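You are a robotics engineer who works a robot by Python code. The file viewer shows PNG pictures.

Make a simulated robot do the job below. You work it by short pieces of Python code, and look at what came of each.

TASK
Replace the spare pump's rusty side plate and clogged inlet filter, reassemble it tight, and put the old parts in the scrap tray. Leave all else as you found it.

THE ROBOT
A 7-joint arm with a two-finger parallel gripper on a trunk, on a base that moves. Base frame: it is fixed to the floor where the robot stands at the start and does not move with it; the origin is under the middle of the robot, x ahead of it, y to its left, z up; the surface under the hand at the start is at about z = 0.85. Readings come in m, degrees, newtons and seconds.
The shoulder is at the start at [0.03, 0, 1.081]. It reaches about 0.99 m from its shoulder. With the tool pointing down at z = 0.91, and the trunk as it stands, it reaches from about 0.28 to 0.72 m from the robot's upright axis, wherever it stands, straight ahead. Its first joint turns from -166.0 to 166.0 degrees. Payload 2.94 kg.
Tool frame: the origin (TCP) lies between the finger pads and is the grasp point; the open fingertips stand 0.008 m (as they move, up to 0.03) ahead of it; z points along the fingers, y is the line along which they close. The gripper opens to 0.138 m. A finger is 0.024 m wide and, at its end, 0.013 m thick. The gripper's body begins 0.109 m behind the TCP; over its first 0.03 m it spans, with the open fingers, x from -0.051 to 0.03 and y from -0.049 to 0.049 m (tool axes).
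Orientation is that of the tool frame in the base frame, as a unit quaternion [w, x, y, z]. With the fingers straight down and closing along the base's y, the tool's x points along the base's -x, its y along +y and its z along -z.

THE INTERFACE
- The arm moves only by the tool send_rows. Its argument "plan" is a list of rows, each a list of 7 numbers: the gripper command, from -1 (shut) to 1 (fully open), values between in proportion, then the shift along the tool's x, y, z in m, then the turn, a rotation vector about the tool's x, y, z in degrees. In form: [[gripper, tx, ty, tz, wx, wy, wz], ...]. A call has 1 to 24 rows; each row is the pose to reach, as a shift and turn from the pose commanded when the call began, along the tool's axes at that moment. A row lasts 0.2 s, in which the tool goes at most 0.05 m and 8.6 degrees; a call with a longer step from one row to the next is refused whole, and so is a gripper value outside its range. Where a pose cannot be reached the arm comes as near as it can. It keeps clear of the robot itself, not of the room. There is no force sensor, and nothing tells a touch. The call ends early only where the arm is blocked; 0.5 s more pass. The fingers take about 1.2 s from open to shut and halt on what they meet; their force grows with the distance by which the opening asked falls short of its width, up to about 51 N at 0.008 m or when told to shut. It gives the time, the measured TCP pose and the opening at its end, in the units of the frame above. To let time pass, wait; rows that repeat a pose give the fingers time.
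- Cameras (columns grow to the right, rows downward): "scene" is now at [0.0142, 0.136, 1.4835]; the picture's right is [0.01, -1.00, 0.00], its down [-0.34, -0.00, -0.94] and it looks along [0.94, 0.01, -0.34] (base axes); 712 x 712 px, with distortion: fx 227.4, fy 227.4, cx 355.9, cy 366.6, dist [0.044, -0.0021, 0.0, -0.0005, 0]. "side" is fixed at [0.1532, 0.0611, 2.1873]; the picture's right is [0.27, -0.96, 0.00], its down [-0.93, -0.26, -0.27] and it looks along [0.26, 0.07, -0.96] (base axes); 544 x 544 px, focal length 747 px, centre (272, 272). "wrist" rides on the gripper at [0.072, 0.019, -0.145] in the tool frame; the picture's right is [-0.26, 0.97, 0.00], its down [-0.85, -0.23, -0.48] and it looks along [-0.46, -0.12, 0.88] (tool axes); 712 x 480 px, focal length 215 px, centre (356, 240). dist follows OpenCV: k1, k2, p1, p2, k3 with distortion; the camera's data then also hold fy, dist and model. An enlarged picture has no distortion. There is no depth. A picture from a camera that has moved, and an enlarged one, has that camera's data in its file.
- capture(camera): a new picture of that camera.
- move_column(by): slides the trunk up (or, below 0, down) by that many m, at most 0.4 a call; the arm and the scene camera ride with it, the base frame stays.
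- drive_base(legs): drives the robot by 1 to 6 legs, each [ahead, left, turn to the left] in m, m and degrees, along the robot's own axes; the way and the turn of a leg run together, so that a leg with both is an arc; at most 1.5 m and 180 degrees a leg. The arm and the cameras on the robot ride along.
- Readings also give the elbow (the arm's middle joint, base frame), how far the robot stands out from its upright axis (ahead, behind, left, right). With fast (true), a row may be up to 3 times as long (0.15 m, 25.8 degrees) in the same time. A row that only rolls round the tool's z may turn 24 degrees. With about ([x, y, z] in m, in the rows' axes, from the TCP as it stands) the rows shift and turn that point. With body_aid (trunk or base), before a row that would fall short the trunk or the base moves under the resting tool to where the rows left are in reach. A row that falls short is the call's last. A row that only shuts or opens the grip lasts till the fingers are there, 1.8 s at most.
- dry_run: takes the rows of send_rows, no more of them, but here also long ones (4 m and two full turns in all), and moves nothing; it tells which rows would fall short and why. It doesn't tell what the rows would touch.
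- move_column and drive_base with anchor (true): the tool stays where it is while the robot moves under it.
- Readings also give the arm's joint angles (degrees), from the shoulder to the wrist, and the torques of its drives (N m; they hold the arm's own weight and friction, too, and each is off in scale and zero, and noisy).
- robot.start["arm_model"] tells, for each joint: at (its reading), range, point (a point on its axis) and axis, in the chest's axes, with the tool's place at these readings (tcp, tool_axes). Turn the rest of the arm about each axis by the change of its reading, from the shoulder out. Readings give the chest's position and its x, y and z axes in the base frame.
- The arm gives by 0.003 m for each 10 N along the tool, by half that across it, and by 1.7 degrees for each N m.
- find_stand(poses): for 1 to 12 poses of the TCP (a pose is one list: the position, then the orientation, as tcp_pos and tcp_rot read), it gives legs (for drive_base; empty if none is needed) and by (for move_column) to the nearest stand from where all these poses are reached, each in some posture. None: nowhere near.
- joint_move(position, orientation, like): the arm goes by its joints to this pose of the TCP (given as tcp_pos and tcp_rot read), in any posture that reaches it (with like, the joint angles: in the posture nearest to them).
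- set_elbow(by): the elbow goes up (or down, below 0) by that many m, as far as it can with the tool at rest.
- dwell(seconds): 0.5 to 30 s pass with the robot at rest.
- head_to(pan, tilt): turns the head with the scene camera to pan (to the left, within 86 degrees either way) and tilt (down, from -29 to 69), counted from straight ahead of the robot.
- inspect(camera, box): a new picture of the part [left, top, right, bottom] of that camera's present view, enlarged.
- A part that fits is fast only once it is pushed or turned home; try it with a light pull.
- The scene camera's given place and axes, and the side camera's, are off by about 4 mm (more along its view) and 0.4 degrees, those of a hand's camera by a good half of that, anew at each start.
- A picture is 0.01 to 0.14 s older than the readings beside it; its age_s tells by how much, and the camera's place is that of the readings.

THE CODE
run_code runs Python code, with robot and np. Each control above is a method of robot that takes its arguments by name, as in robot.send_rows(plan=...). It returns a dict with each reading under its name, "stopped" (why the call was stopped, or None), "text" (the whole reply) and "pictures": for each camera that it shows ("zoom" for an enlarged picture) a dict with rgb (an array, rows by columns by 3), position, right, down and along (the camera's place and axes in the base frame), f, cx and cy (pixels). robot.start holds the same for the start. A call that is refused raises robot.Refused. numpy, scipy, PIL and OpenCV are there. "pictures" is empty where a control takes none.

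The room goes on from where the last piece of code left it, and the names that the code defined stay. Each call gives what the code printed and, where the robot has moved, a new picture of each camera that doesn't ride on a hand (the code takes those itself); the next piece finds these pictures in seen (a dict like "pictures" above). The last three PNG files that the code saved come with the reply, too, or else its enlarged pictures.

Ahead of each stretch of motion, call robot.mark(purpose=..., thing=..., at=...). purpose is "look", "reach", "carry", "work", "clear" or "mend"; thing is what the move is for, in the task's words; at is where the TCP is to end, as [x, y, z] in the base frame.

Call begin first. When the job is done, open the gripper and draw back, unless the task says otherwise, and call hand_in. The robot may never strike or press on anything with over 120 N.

Request:
begin()

```text
The code runs in /workdir/runs/start0.
t: 0.0
tcp_pos: [0.2842, 0.2798, 1.1118]
tcp_rot: [0.0, -0.001, 1.0, 0.0]
grip_width: 0.1381
joint angles: [-6.8, -0.6, 40.6, 105.4, 0.4, 75.0, 47.2]
joint torques: [-0.34, -6.5, -0.05, -7.81, 0.0, 0.01, 0.03]
elbow: [0.0465, 0.0249, 1.4435]
trunk travel left (down, up): [-0.302, 0.152]
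robot x, y, heading: [-0.0007, -0.0009, 0.3]
stands out: [0.336, 0.283, 0.372, 0.283]
chest position: [-0.0001, -0.0002, 1.0811]
chest axes: [[1.0, 0.0, 0.0], [0.0, 1.0, 0.0], [0.0, 0.0, 1.0]]
head pan, tilt: [0.6, 20.1]
at 0 s; pictures: scene, side
```

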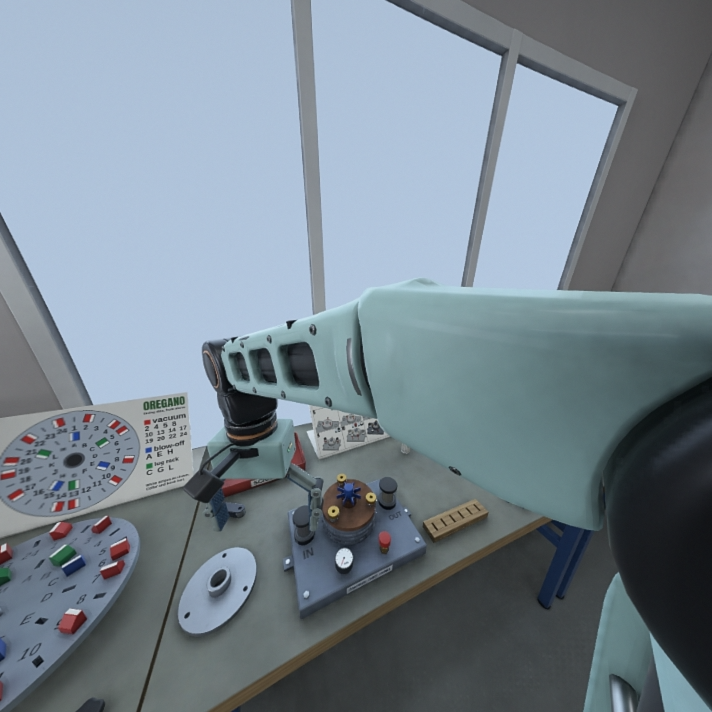

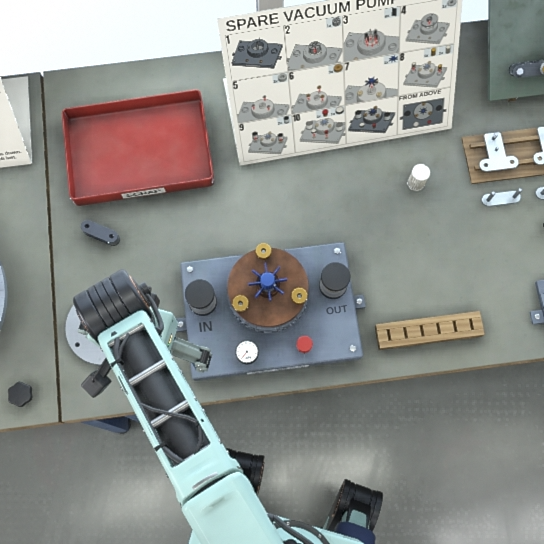

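```python
from PIL import Image
import cv2, json
print({k:(v if k!='pictures' else list(v.keys())) for k,v in robot.start.items()})
def save(p,name):
    Image.fromarray(p['rgb']).save(name)
r=robot.inspect(camera='side',box=[215,0,470,170]); save(r['pictures']['zoom'],'sheet.png')
print({k:v for k,v in r['pictures']['zoom'].items() if k!='rgb'}, r['pictures']['zoom']['rgb'].shape)
r=robot.inspect(camera='side',box=[170,215,375,395]); save(r['pictures']['zoom'],'pump.png')
r=robot.inspect(camera='scene',box=[275,460,435,620]); save(r['pictures']['zoom'],'pump2.png')
```

```text
{'stopped': None, 'text': 't: 0.0\ntcp_pos: [0.2842, 0.2798, 1.1118]\ntcp_rot: [0.0, -0.001, 1.0, 0.0]\ngrip_width: 0.1381\njoint angles: [-6.8, -0.6, 40.6, 105.4, 0.4, 75.0, 47.2]\njoint torques: [-0.34, -6.5, -0.05, -7.81, 0.0, 0.01, 0.03]\nelbow: [0.0465, 0.0249, 1.4435]\ntrunk travel left (down, up): [-0.302, 0.152]\nrobot x, y, heading: [-0.0007, -0.0009, 0.3]\nstands out: [0.336, 0.283, 0.372, 0.283]\nchest position: [-0.0001, -0.0002, 1.0811]\nchest axes: [[1.0, 0.0, 0.0], [0.0, 1.0, 0.0], [0.0, 0.0, 1.0]]\nhead pan, tilt: [0.6, 20.1]', 't': 0.0, 'tcp_pos': [0.2842, 0.2798, 1.1118], 'tcp_rot': [0.0, -0.001, 1.0, 0.0], 'grip_width': 0.1381, 'joint angles': [-6.8, -0.6, 40.6, 105.4, 0.4, 75.0, 47.2], 'joint torques': [-0.34, -6.5, -0.05, -7.81, 0.0, 0.01, 0.03], 'elbow': [0.0465, 0.0249, 1.4435], 'trunk travel left (down, up)': [-0.302, 0.152], 'robot x, y, heading': [-0.0007, -0.0009, 0.3], 'stands out': [0.336, 0.283, 0.372, 0.283], 'chest position': [-0.0001, -0.0002, 1.0811], 'chest axes': [[1.0, 0.0, 0.0], [0.0, 1.0, 0.0], [0.0, 0.0, 1.0]], 'head pan, tilt': [0.6, 20.1], 'pictures': ['scene', 'wrist', 'side'], 'arm_model': {'at': [-6.78, -0.65, 40.55, 105.44, 0.42, 75.04, 47.22], 'range':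 [[-164.0, 164.0], [-84.0, 118.0], [-147.0, 147.0], [2.0, 147.0], [-164.0, 164.0], [-115.0, 115.0], [-172.0, 172.0]], 'point': [[0.03, 0.0, -0.14], [0.03, 0.0, 0.0], [0.0288, -0.0001, 0.108], [0.0491, 0.0247, 0.3603], [0.1284, 0.1107, 0.3644], [0.2846, 0.2795, 0.303], [0.2847, 0.2795, 0.233]], 'axis': [[0.0, 0.0, -1.0], [-0.118, 0.993, 0.0], [-0.0112, -0.0013, 0.9999], [-0.7352, 0.6778, -0.0073], [0.6562, 0.7091, -0.258], [-0.734, 0.6792, -0.0002], [0.0003, 0.0, -1.0]], 'slides': [False, False, False, False, False, False, False], 'tcp': [0.2847, 0.2795, 0.031], 'tool_axes': [[-1.0, 0.0, -0.0003], [0.0, 1.0, 0.0], [0.0003, 0.0, -1.0]]}}
{'position': array([0.1532, 0.0611, 2.1873]), 'right': array([ 0.2687, -0.9632,  0.    ]), 'down': array([-0.9271, -0.2586, -0.2714]), 'along': array([ 0.2614,  0.0729, -0.9625]), 'f': 1594.3, 'cx': 121.6, 'cy': 580.3, 'age_s': 0.039} (544, 544, 3)
at 0 s; pictures: sheet.png, pump.png, pump2.png
```

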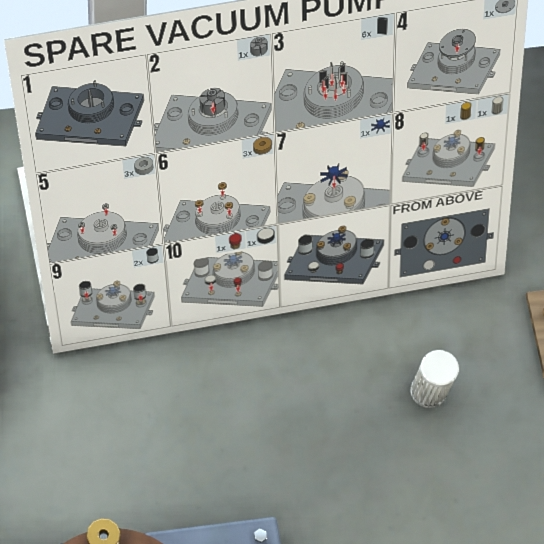

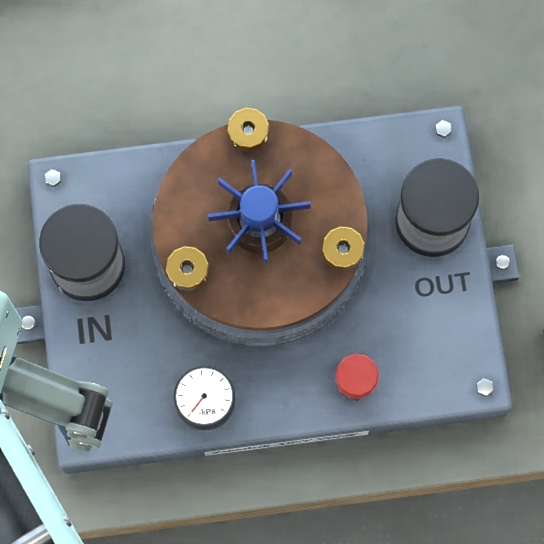

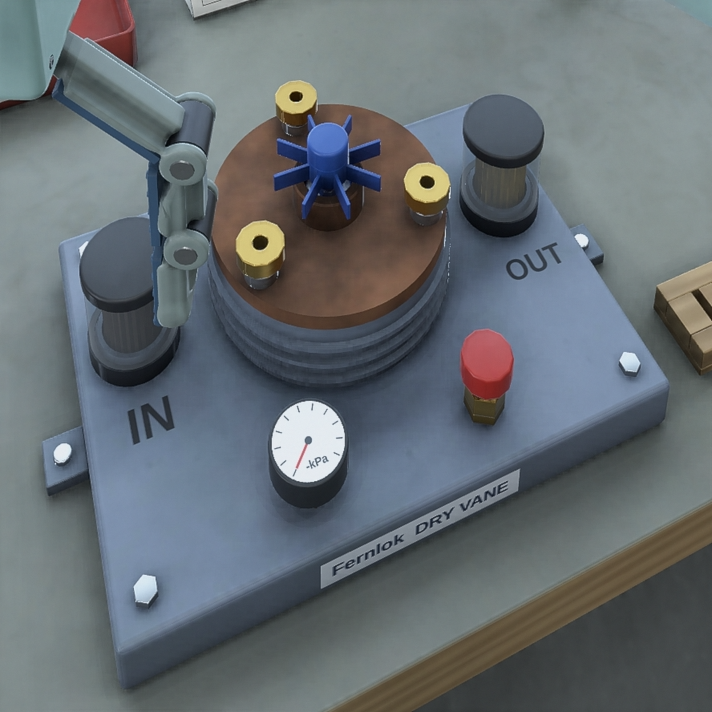

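```python
def zoom(cam,box,name,scale=1):
    r=robot.inspect(camera=cam,box=box); p=r['pictures']['zoom']
    im=Image.fromarray(p['rgb'])
    if scale!=1: im=im.resize((int(im.width*scale),int(im.height*scale)),Image.LANCZOS)
    im.save(name); return p
zoom('side',[335,5,465,135],'a.png',2)
zoom('side',[228,60,340,172],'b.png',2)
zoom('side',[228,10,345,127],'c.png',2)
```

```text
at 0 s; pictures: a.png, b.png, c.png
```

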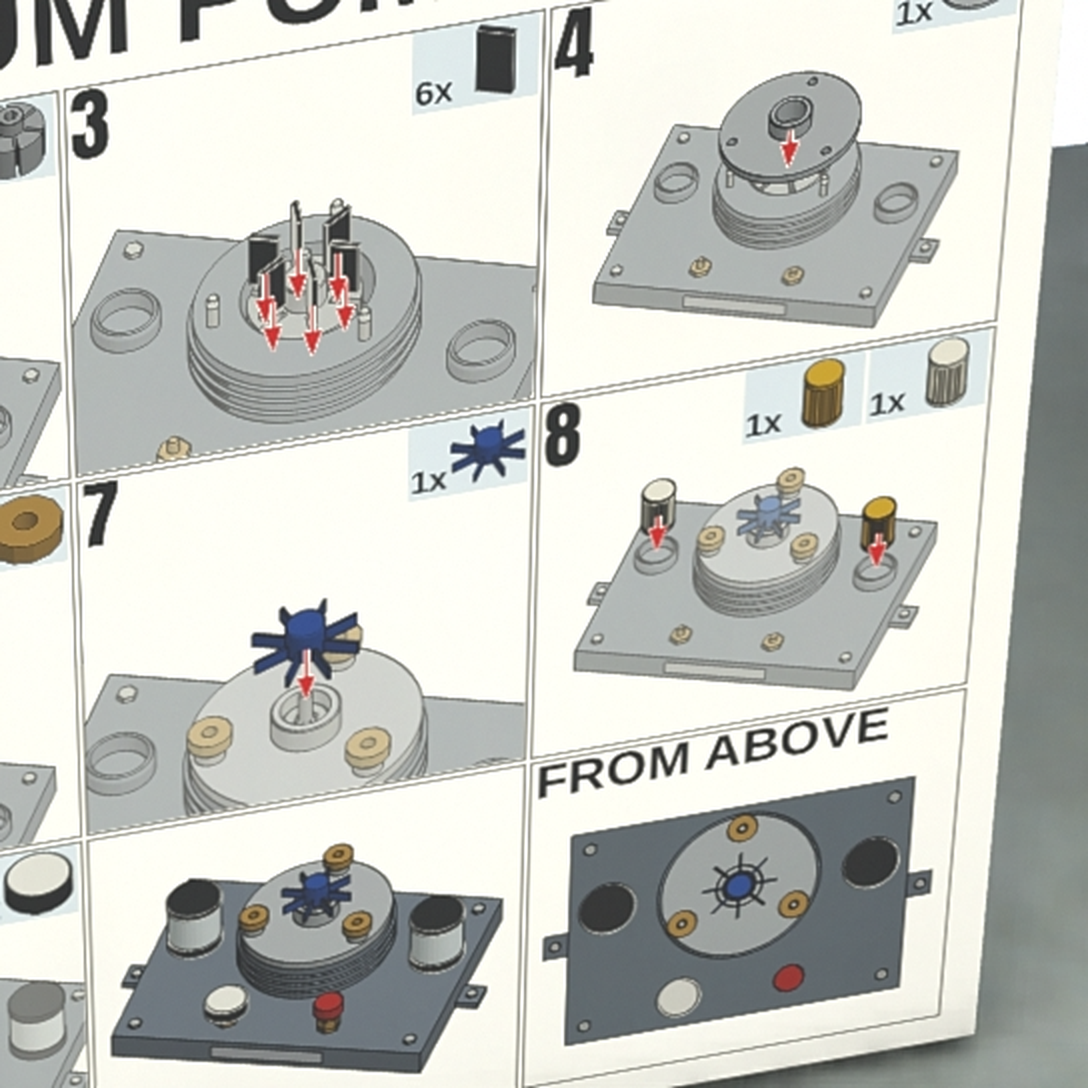

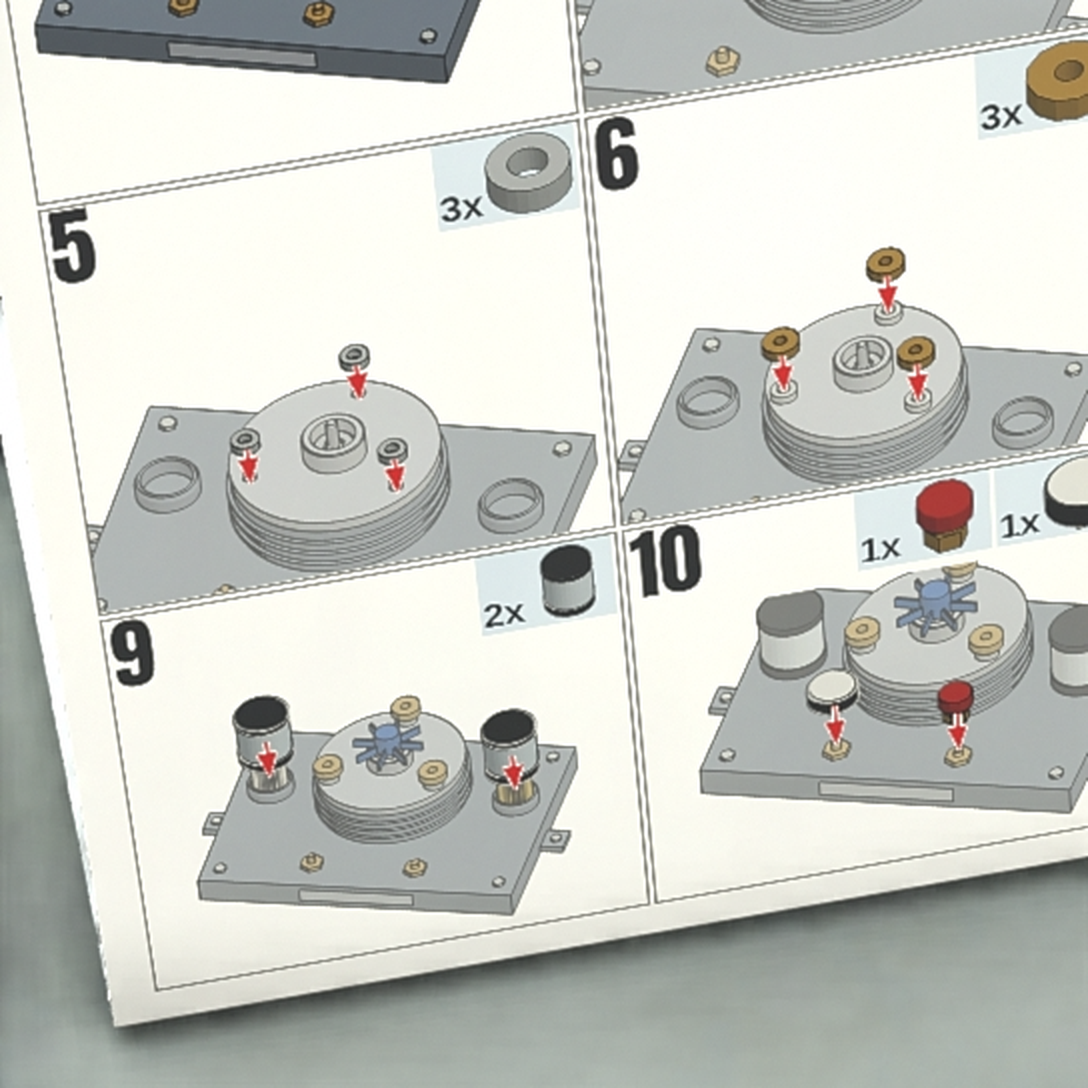

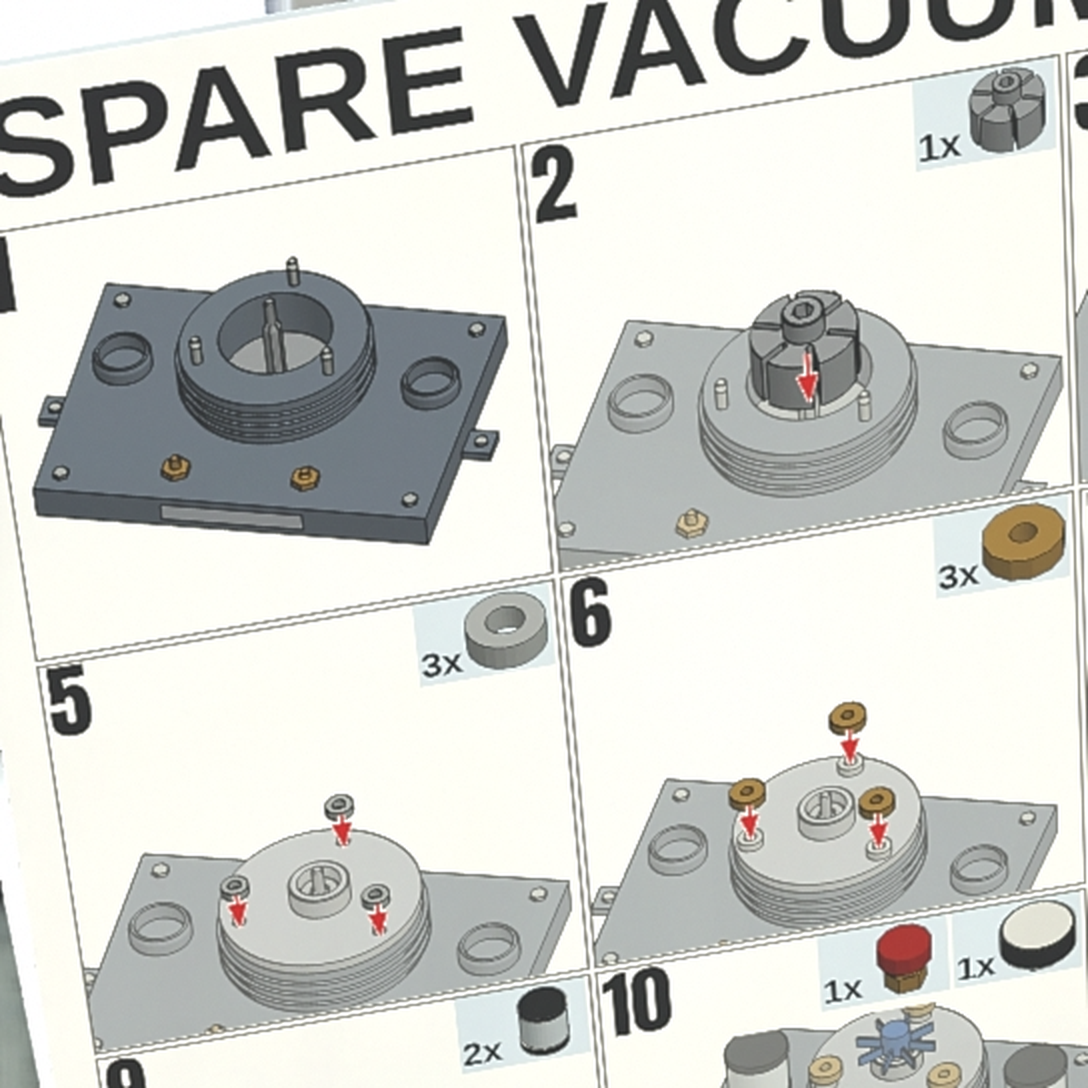

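```python
r=robot.capture(camera='wrist'); W0=r['pictures']['wrist']; Image.fromarray(W0['rgb']).resize((1424,960),Image.LANCZOS).save('a.png')
print({k:v for k,v in W0.items() if k!='rgb'})
zoom('scene',[165,530,275,640],'b.png',1.4)
zoom('scene',[315,470,385,540],'c.png',1.4)
print({k:v for k,v in robot.start['pictures']['scene'].items() if k!='rgb'})
```

```text
{'position': array([0.2131, 0.2986, 1.2572]), 'right': array([ 2.627e-01,  9.649e-01, -7.000e-04]), 'down': array([ 0.8482, -0.2306,  0.4768]), 'along': array([ 0.4599, -0.1259, -0.879 ]), 'f': 215.3, 'cx': 356.0, 'cy': 240.0, 'age_s': 0.045}
{'position': array([0.0142, 0.136 , 1.4835]), 'right': array([ 0.0112, -0.9999,  0.    ]), 'down': array([-0.3429, -0.0038, -0.9394]), 'along': array([ 0.9393,  0.0105, -0.3429]), 'f': 227.4, 'cx': 355.9, 'cy': 366.6, 'fy': 227.4, 'dist': array([ 0.044 , -0.0021,  0.    , -0.0005,  0.    ]), 'model': 'radial', 'age_s': 0.025}
at 0 s; pictures: a.png, b.png, c.png
```

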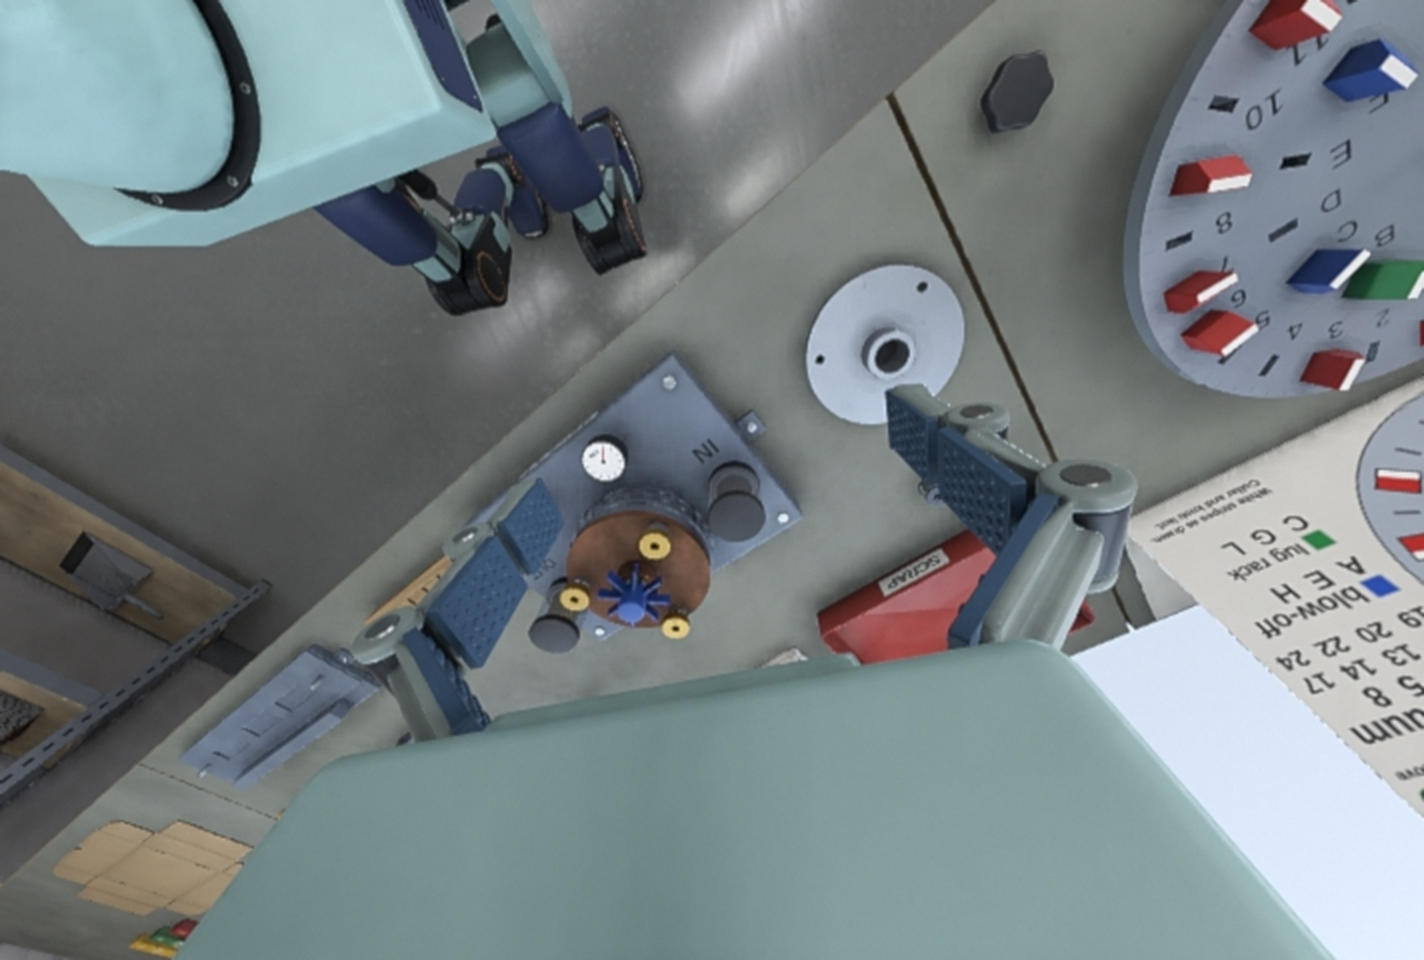

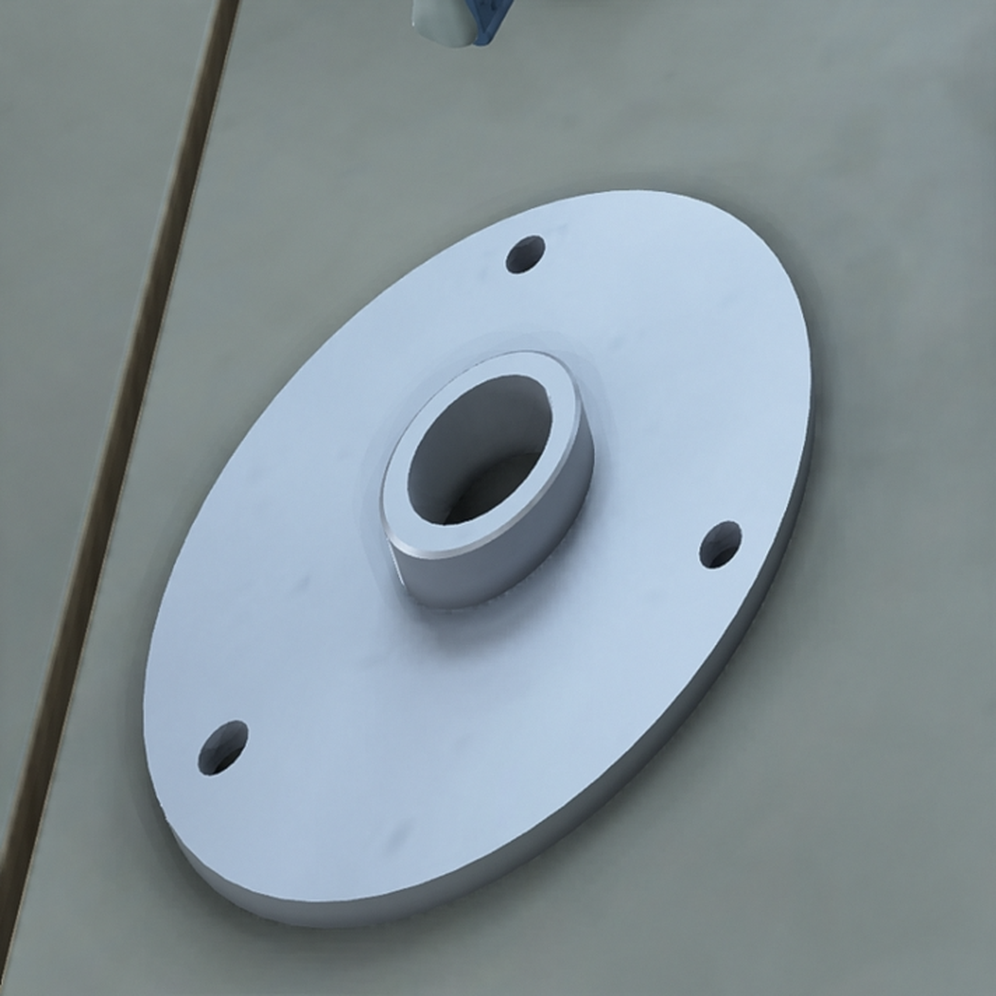

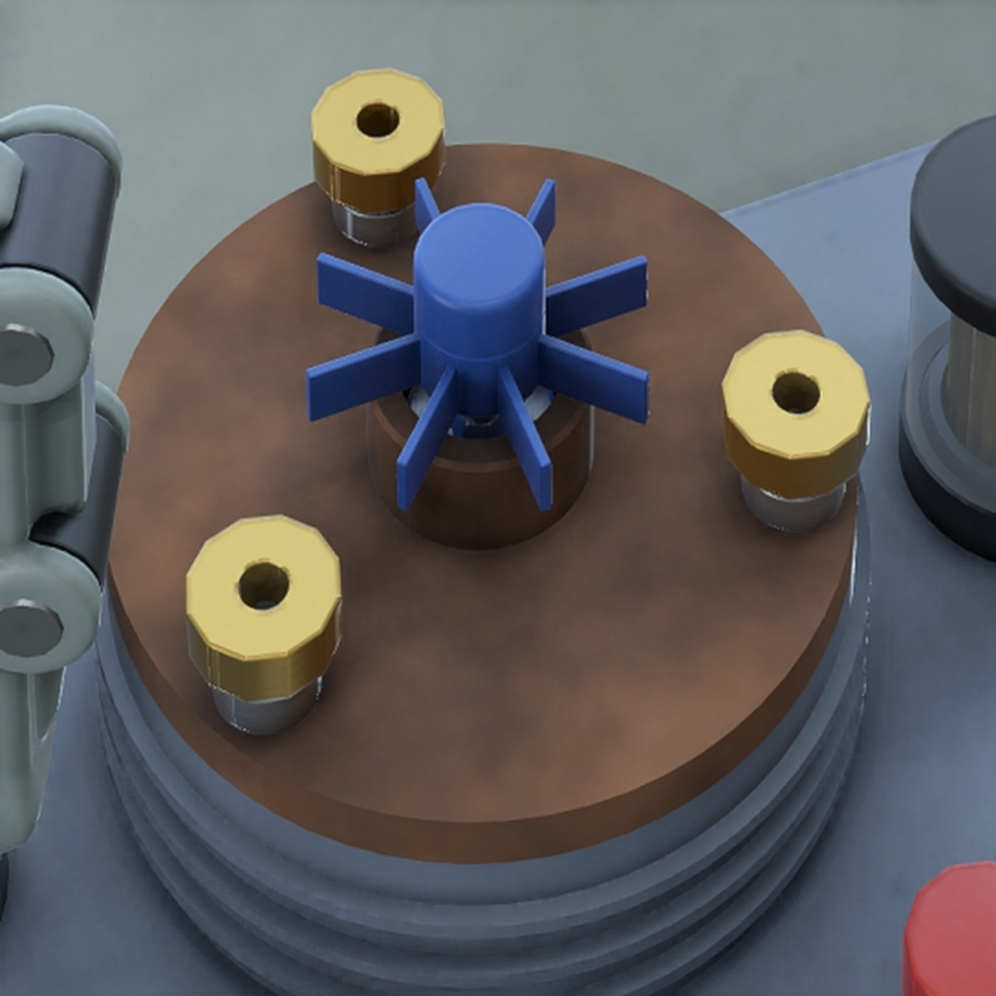

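```python
P={}
def Z(key,cam,box,name=None,scale=1):
    r=robot.inspect(camera=cam,box=box); p=r['pictures']['zoom']; p['tcp']=(r.get('tcp_pos'),r.get('tcp_rot')); P[key]=p
    if name:
        im=Image.fromarray(p['rgb'])
        if scale!=1: im=im.resize((int(im.width*scale),int(im.height*scale)),Image.LANCZOS)
        im.save(name)
    return p
def info(p): return {k:(np.round(v,4).tolist() if isinstance(v,np.ndarray) else v) for k,v in p.items() if k!='rgb'}
def ray(p,u,v):
    x=(u-p['cx'])/p['f']; y=(v-p['cy'])/p.get('fy',p['f'])
    if 'dist' in p and p['dist'] is not None:
        xy=cv2.undistortPoints(np.array([[[x,y]]],float),np.eye(3),np.array(p['dist'],float))[0,0]; x,y=xy
    d=np.array(p['along'])+x*np.array(p['right'])+y*np.array(p['down'])
    return np.array(p['position'],float), d/np.linalg.norm(d)
def onz(p,u,v,z):
    o,d=ray(p,u,v); return o+d*(z-o[2])/d[2]
def proj(p,X):
    X=np.atleast_2d(X)-p['position']
    c=np.stack([X@p['right'],X@p['down'],X@p['along']],-1)
    x=c[:,0]/c[:,2]; y=c[:,1]/c[:,2]
    if 'dist' in p and p['dist'] is not None:
        k1,k2,p1,p2,k3=p['dist']; r2=x*x+y*y; s=1+k1*r2+k2*r2**2+k3*r2**3
        x,y=x*s+2*p1*x*y+p2*(r2+2*x*x), y*s+p1*(r2+2*y*y)+2*p2*x*y
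    return np.stack([p['cx']+p['f']*x,p['cy']+p.get('fy',p['f'])*y],-1)
def tri(obs):
    A=np.zeros((3,3));b=np.zeros(3); R=[]
    for p,u,v in obs:
        o,d=ray(p,u,v); M=np.eye(3)-np.outer(d,d); A+=M;b+=M@o;R.append((o,M))
    X=np.linalg.solve(A,b)
    return X,[round(float(np.linalg.norm(M@(X-o)))*1000,1) for o,M in R]
print(info(Z('s_pump','side',[220,235,320,335],'a.png',2)))
print(info(Z('c_pump','scene',[305,465,395,555],'b.png',1.5)))
print(info(Z('w_pump','wrist',[255,210,405,340],'c.png',1.5)), P['w_pump']['rgb'].shape)
```

```text
{'position': [0.1532, 0.0611, 2.1873], 'right': [0.2687, -0.9632, 0.0], 'down': [-0.9271, -0.2586, -0.2714], 'along': [0.2614, 0.0729, -0.9625], 'f': 4065.4, 'cx': 282.9, 'cy': 201.3, 'age_s': 0.039, 'tcp': (None, None)}
{'position': [0.0142, 0.136, 1.4835], 'right': [0.0112, -0.9999, 0.0], 'down': [-0.3429, -0.0038, -0.9394], 'along': [0.9393, 0.0105, -0.3429], 'f': 1817.1, 'cx': 402.3, 'cy': -765.8, 'age_s': 0.025, 'tcp': (None, None)}
{'position': [0.2131, 0.2986, 1.2572], 'right': [0.2627, 0.9649, -0.0007], 'down': [0.8482, -0.2306, 0.4768], 'along': [0.4599, -0.1259, -0.879], 'f': 794.9, 'cx': 452.0, 'cy': 110.8, 'age_s': 0.045, 'tcp': (None, None)} (480, 712, 3)
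at 0 s; pictures: a.png, b.png, c.png
```

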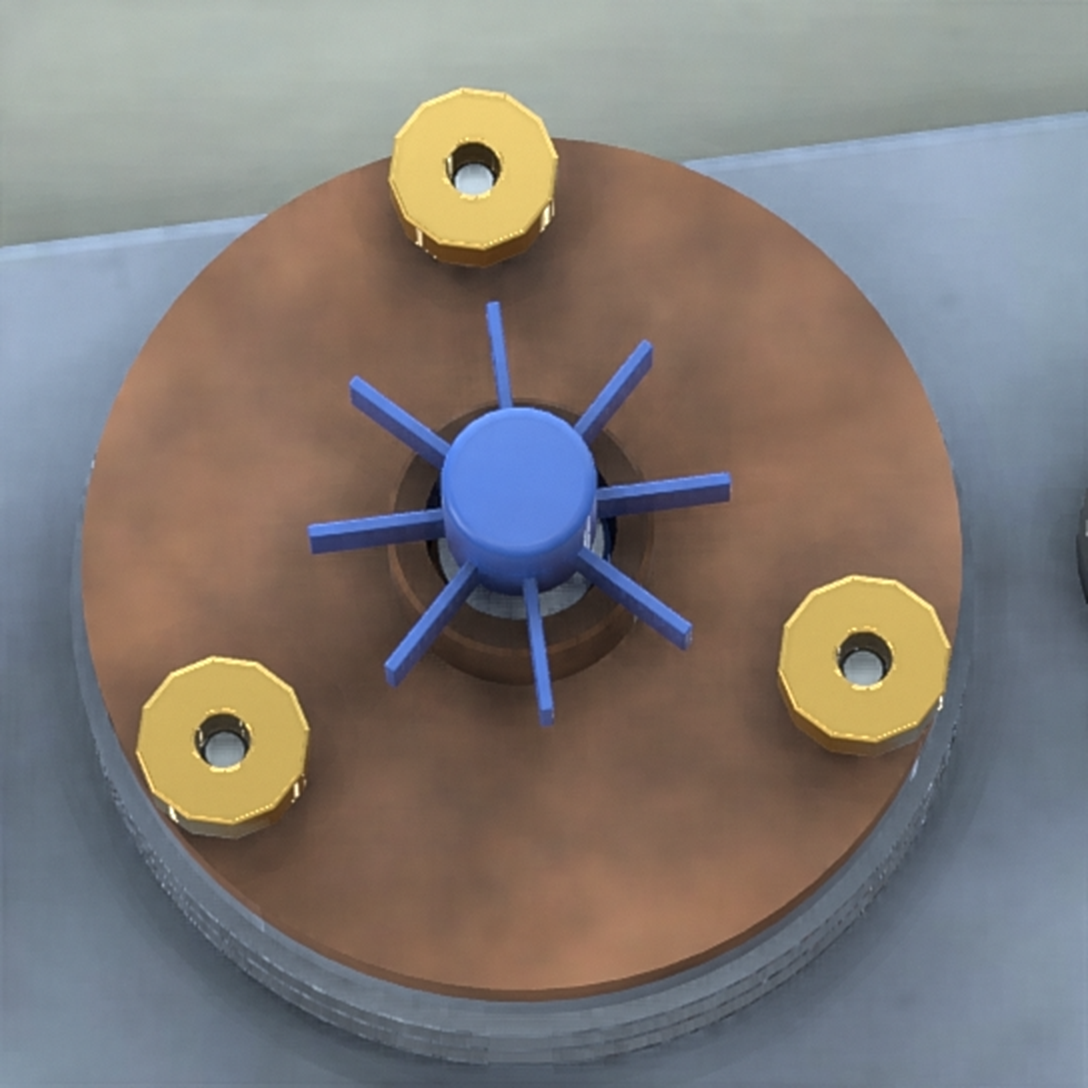

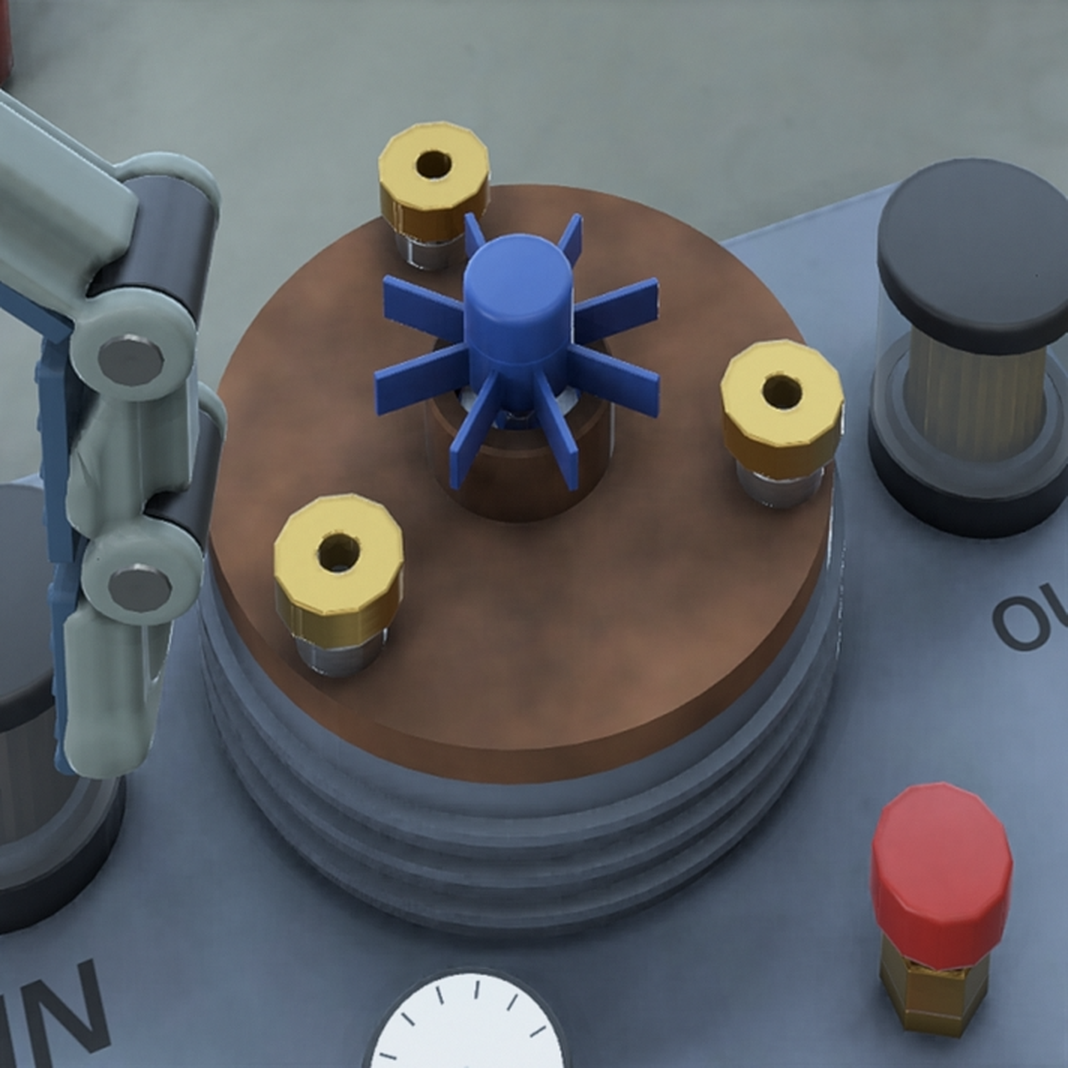

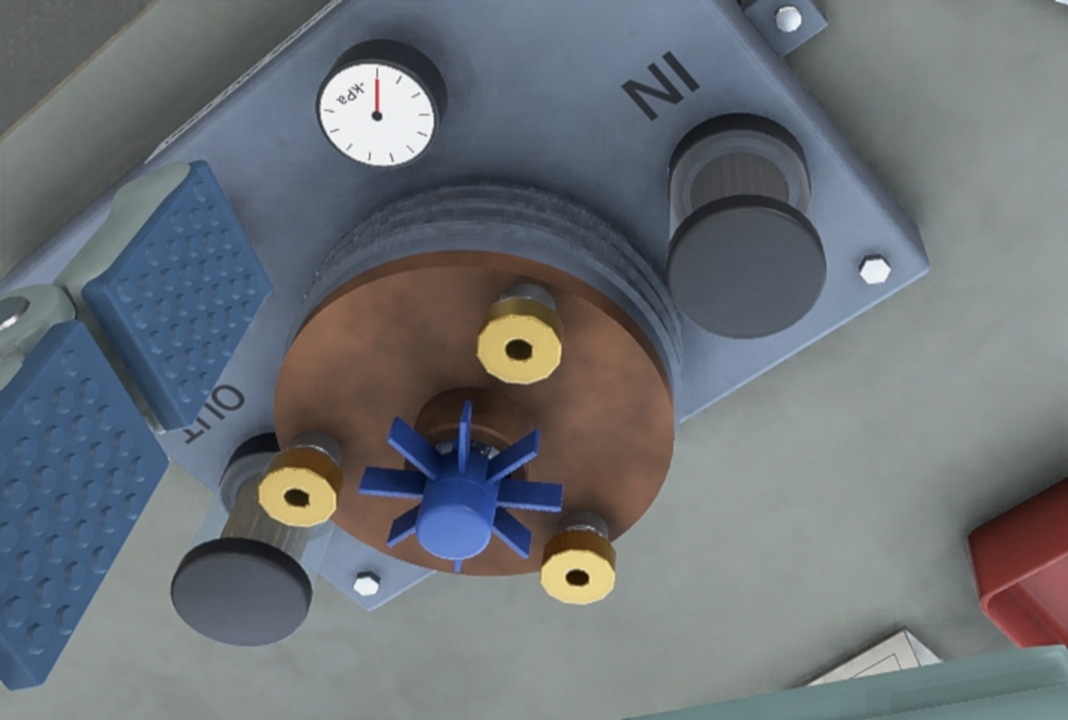

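```python
obs={'A':[('s_pump',224/2,740/2),('c_pump',339/1.5,553/1.5),('w_pump',519/1.5,349/1.5)],
'B':[('s_pump',865/2,658/2),('c_pump',781/1.5,391/1.5),('w_pump',297/1.5,497/1.5)],
'C':[('s_pump',474/2,168/2),('c_pump',434/1.5,164/1.5),('w_pump',577/1.5,577/1.5)],
'F':[('s_pump',518/2,478/2),('c_pump',518/1.5,277/1.5),('w_pump',454/1.5,531/1.5)]}
for k,o in obs.items():
    print(k,tri([(P[a],u,v) for a,u,v in o]))
    for i in range(3):
        oo=[o[j] for j in range(3) if j!=i]; print('   ',[x[0] for x in oo],tri([(P[a],u,v) for a,u,v in oo]))
Z('s_all','side',[170,215,375,395],'a.png',2)
Z('c_all','scene',[275,460,435,620],'b.png',1.5)
Z('w_all','wrist',[250,120,500,330],'c.png',2)
```

```text
A (array([0.41890224, 0.19238714, 0.96174619]), [2.2, 2.9, 2.0])
    ['c_pump', 'w_pump'] (array([0.4133712 , 0.1943382 , 0.96887318]), [1.4, 1.4])
    ['s_pump', 'w_pump'] (array([0.4204502 , 0.19061759, 0.95650377]), [0.3, 0.3])
    ['s_pump', 'c_pump'] (array([0.41919281, 0.19247134, 0.96351025]), [2.3, 2.3])
B (array([0.4590569 , 0.09990999, 0.95999516]), [1.7, 2.8, 2.1])
    ['c_pump', 'w_pump'] (array([0.45509564, 0.10243263, 0.96459333]), [1.9, 1.9])
    ['s_pump', 'w_pump'] (array([0.45984745, 0.09802067, 0.95634987]), [0.4, 0.4])
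    ['s_pump', 'c_pump'] (array([0.45905873, 0.10012026, 0.96229258]), [2.0, 2.0])
C (array([0.51891104, 0.17990149, 0.96130984]), [1.7, 3.3, 2.7])
    ['c_pump', 'w_pump'] (array([0.51269478, 0.18163755, 0.96733702]), [2.5, 2.5])
    ['s_pump', 'w_pump'] (array([0.52038824, 0.17827041, 0.9567259 ]), [0.5, 0.5])
    ['s_pump', 'c_pump'] (array([0.51837415, 0.1800608 , 0.96484456]), [2.1, 2.1])
F (array([0.46604737, 0.1576501 , 0.98406401]), [1.6, 3.0, 2.5])
    ['c_pump', 'w_pump'] (array([0.46147132, 0.159548  , 0.98887326]), [2.3, 2.3])
    ['s_pump', 'w_pump'] (array([0.46714954, 0.15599202, 0.97981187]), [0.6, 0.6])
    ['s_pump', 'c_pump'] (array([0.465738  , 0.15776242, 0.98728884]), [1.9, 1.9])
at 0 s; pictures: a.png, b.png, c.png
```

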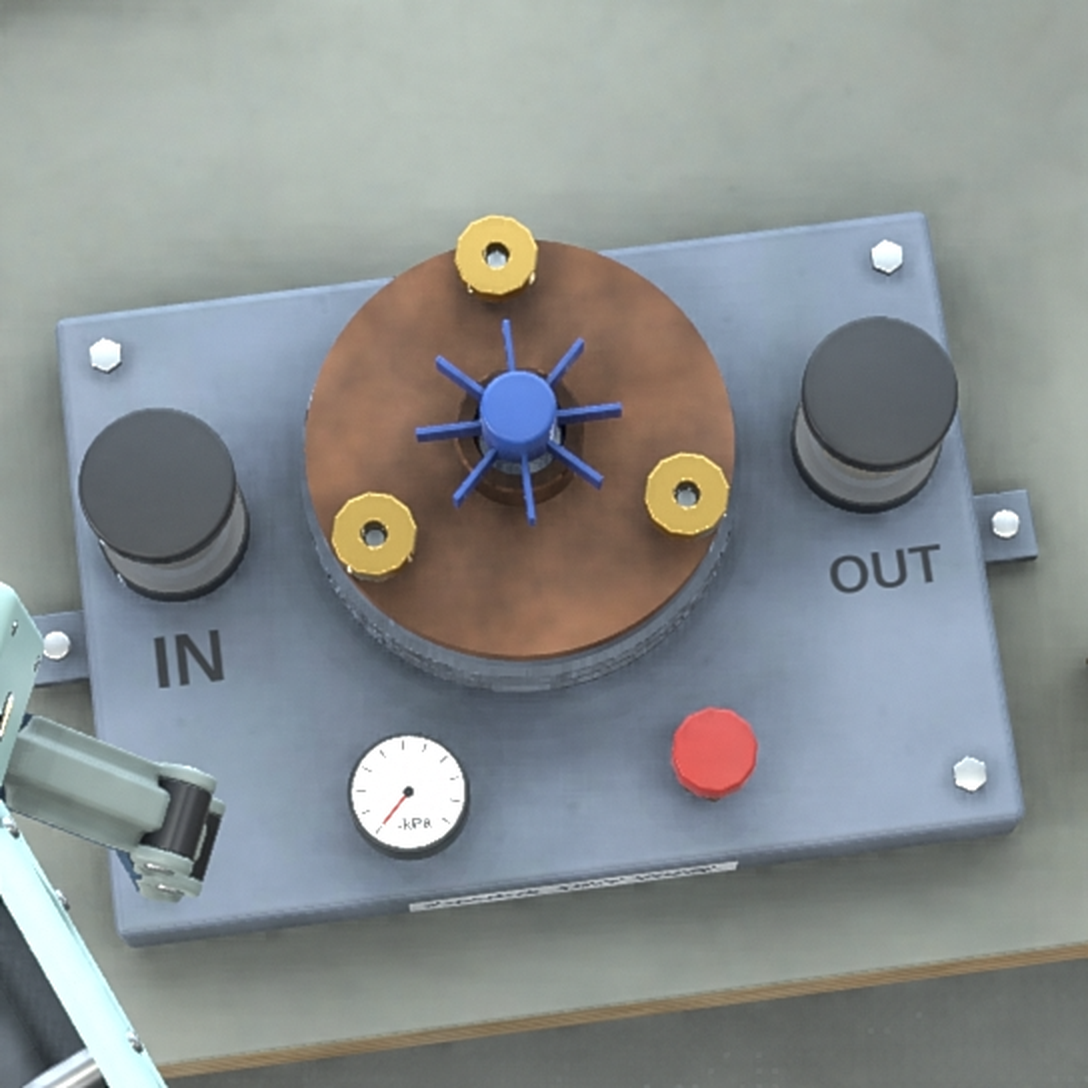

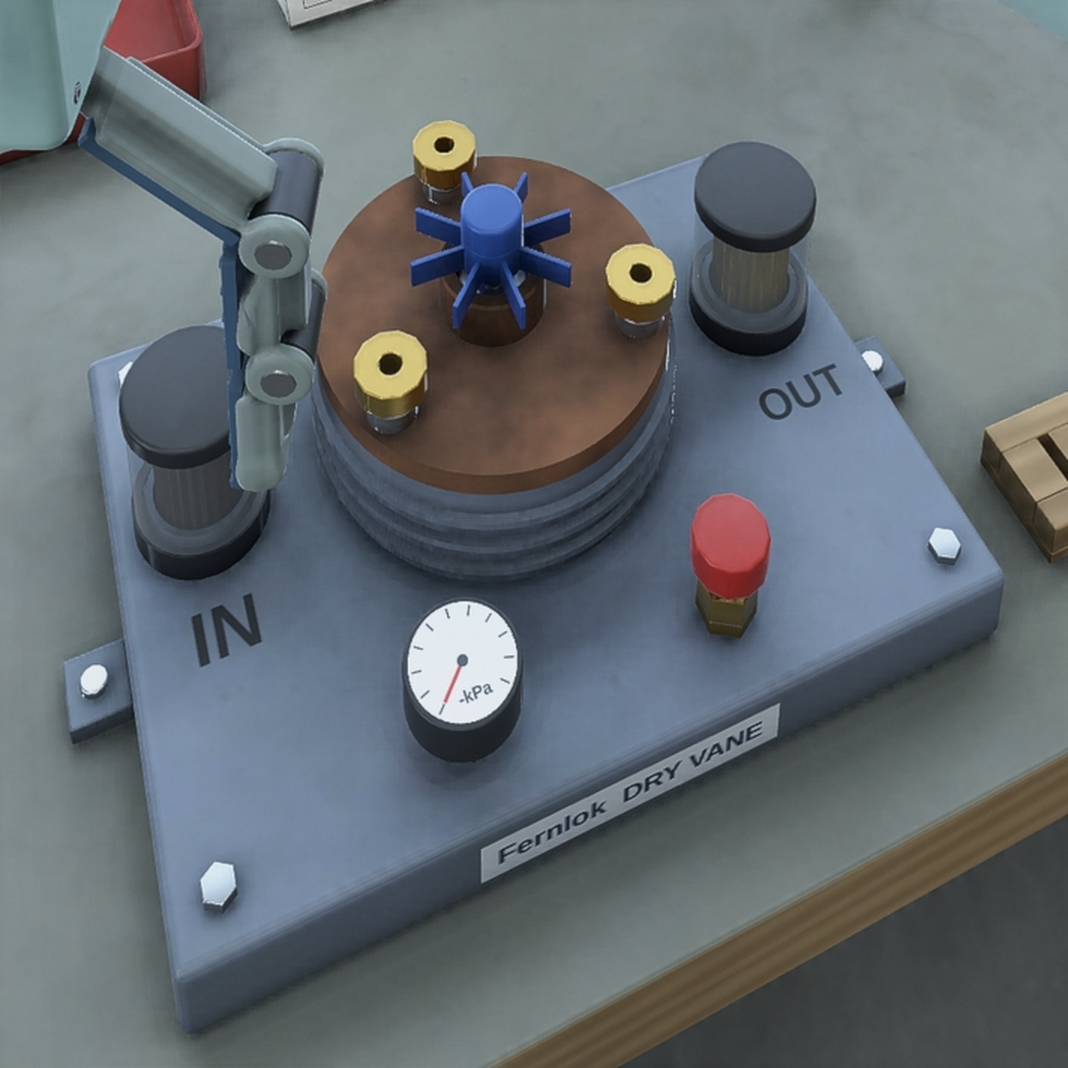

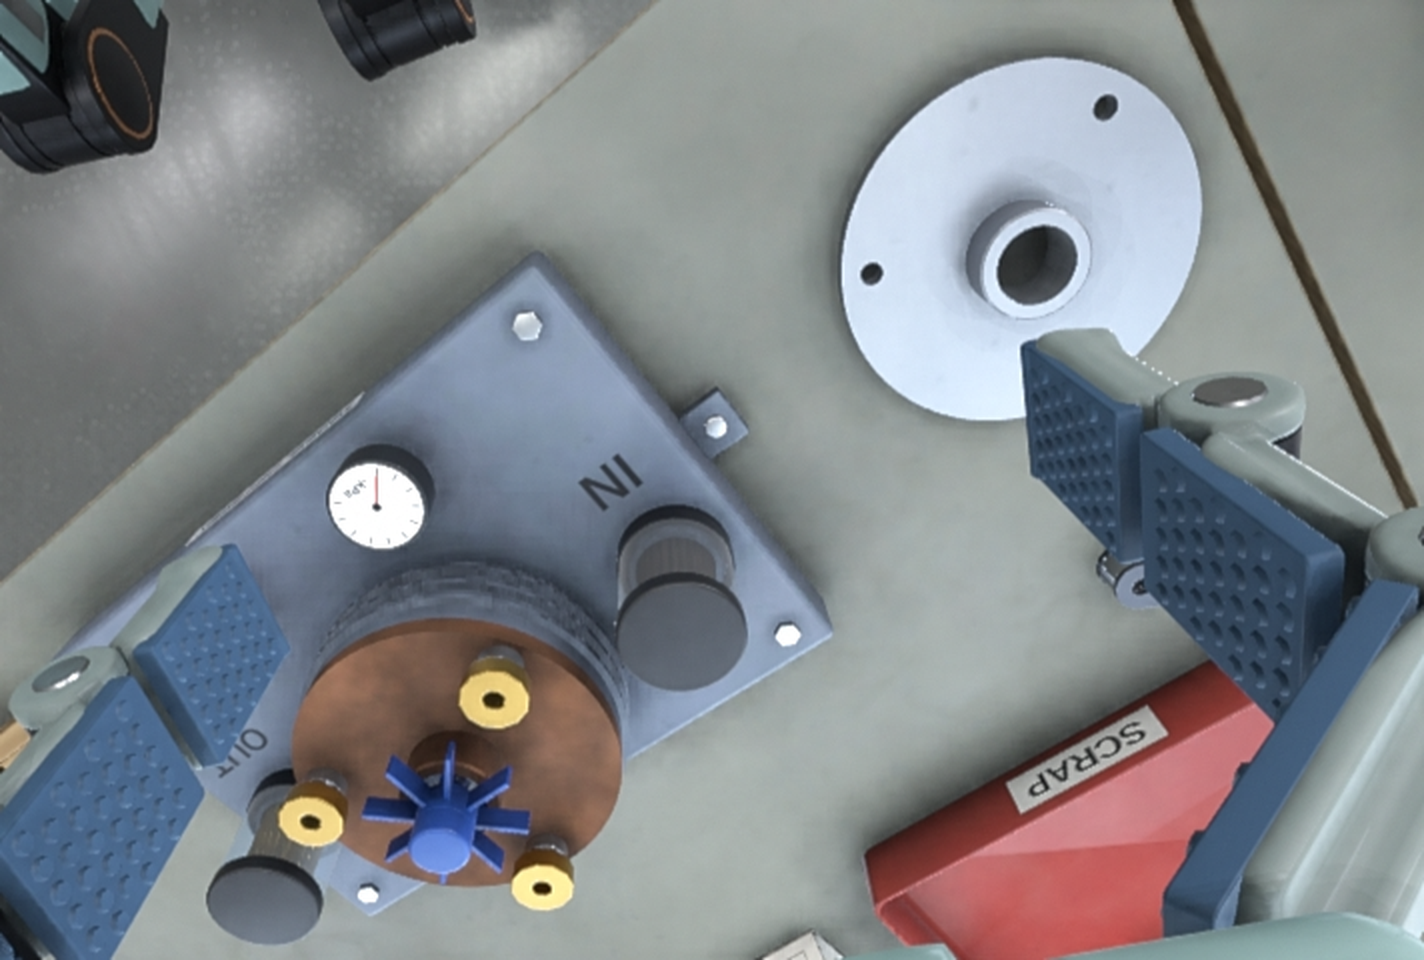

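```python
S0=robot.start['pictures']['side']; C0=robot.start['pictures']['scene']
Z('s_tray','side',[45,70,235,260],'a.png',2)
Z('s_filt','side',[375,135,465,225],'b.png',1.5)
Z('s_low','side',[100,330,420,544],'c.png',2)
for n,(u,v,z) in dict(tray_nl=(70,203,.89),tray_nr=(213,183,.89),tray_fr=(199,91,.89),tray_fl=(63,110,.89),filt=(420,172,.89),edgeL=(60,423,.85),edgeR=(544,360,.85),link=(100,232,.86),rack1=(377,325,.87),rack2=(482,313,.87),rack3=(483,335,.85),sheet1=(240,165,.85),sheet2=(452,129,.85),newplate=(110,328,.85),leg=(125,425,0.05),wheelL=(262,470,0.1),wheelR=(362,483,0.1)).items():
    X=onz(S0,u,v,z); print(n,X.round(3),np.hypot(*X[:2]).round(3))
```

```text
tray_nl [0.533 0.555 0.89 ] 0.77
tray_nr [0.642 0.312 0.89 ] 0.714
tray_fr [0.818 0.393 0.89 ] 0.908
tray_fl [0.709 0.633 0.89 ] 0.951
filt [ 0.768 -0.056  0.89 ] 0.77
edgeL [0.15  0.447 0.85 ] 0.472
edgeR [ 0.489 -0.353  0.85 ] 0.604
link [0.502 0.493 0.86 ] 0.704
rack1 [ 0.466 -0.047  0.87 ] 0.469
rack2 [ 0.539 -0.225  0.87 ] 0.584
rack3 [ 0.505 -0.239  0.85 ] 0.558
sheet1 [0.707 0.28  0.85 ] 0.761
sheet2 [ 0.893 -0.1    0.85 ] 0.898
newplate [0.335 0.418 0.85 ] 0.536
leg [0.193 0.501 0.05 ] 0.536
wheelL [0.178 0.096 0.1  ] 0.202
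wheelR [ 0.217 -0.172  0.1  ] 0.277
at 0 s; pictures: a.png, b.png, c.png
```

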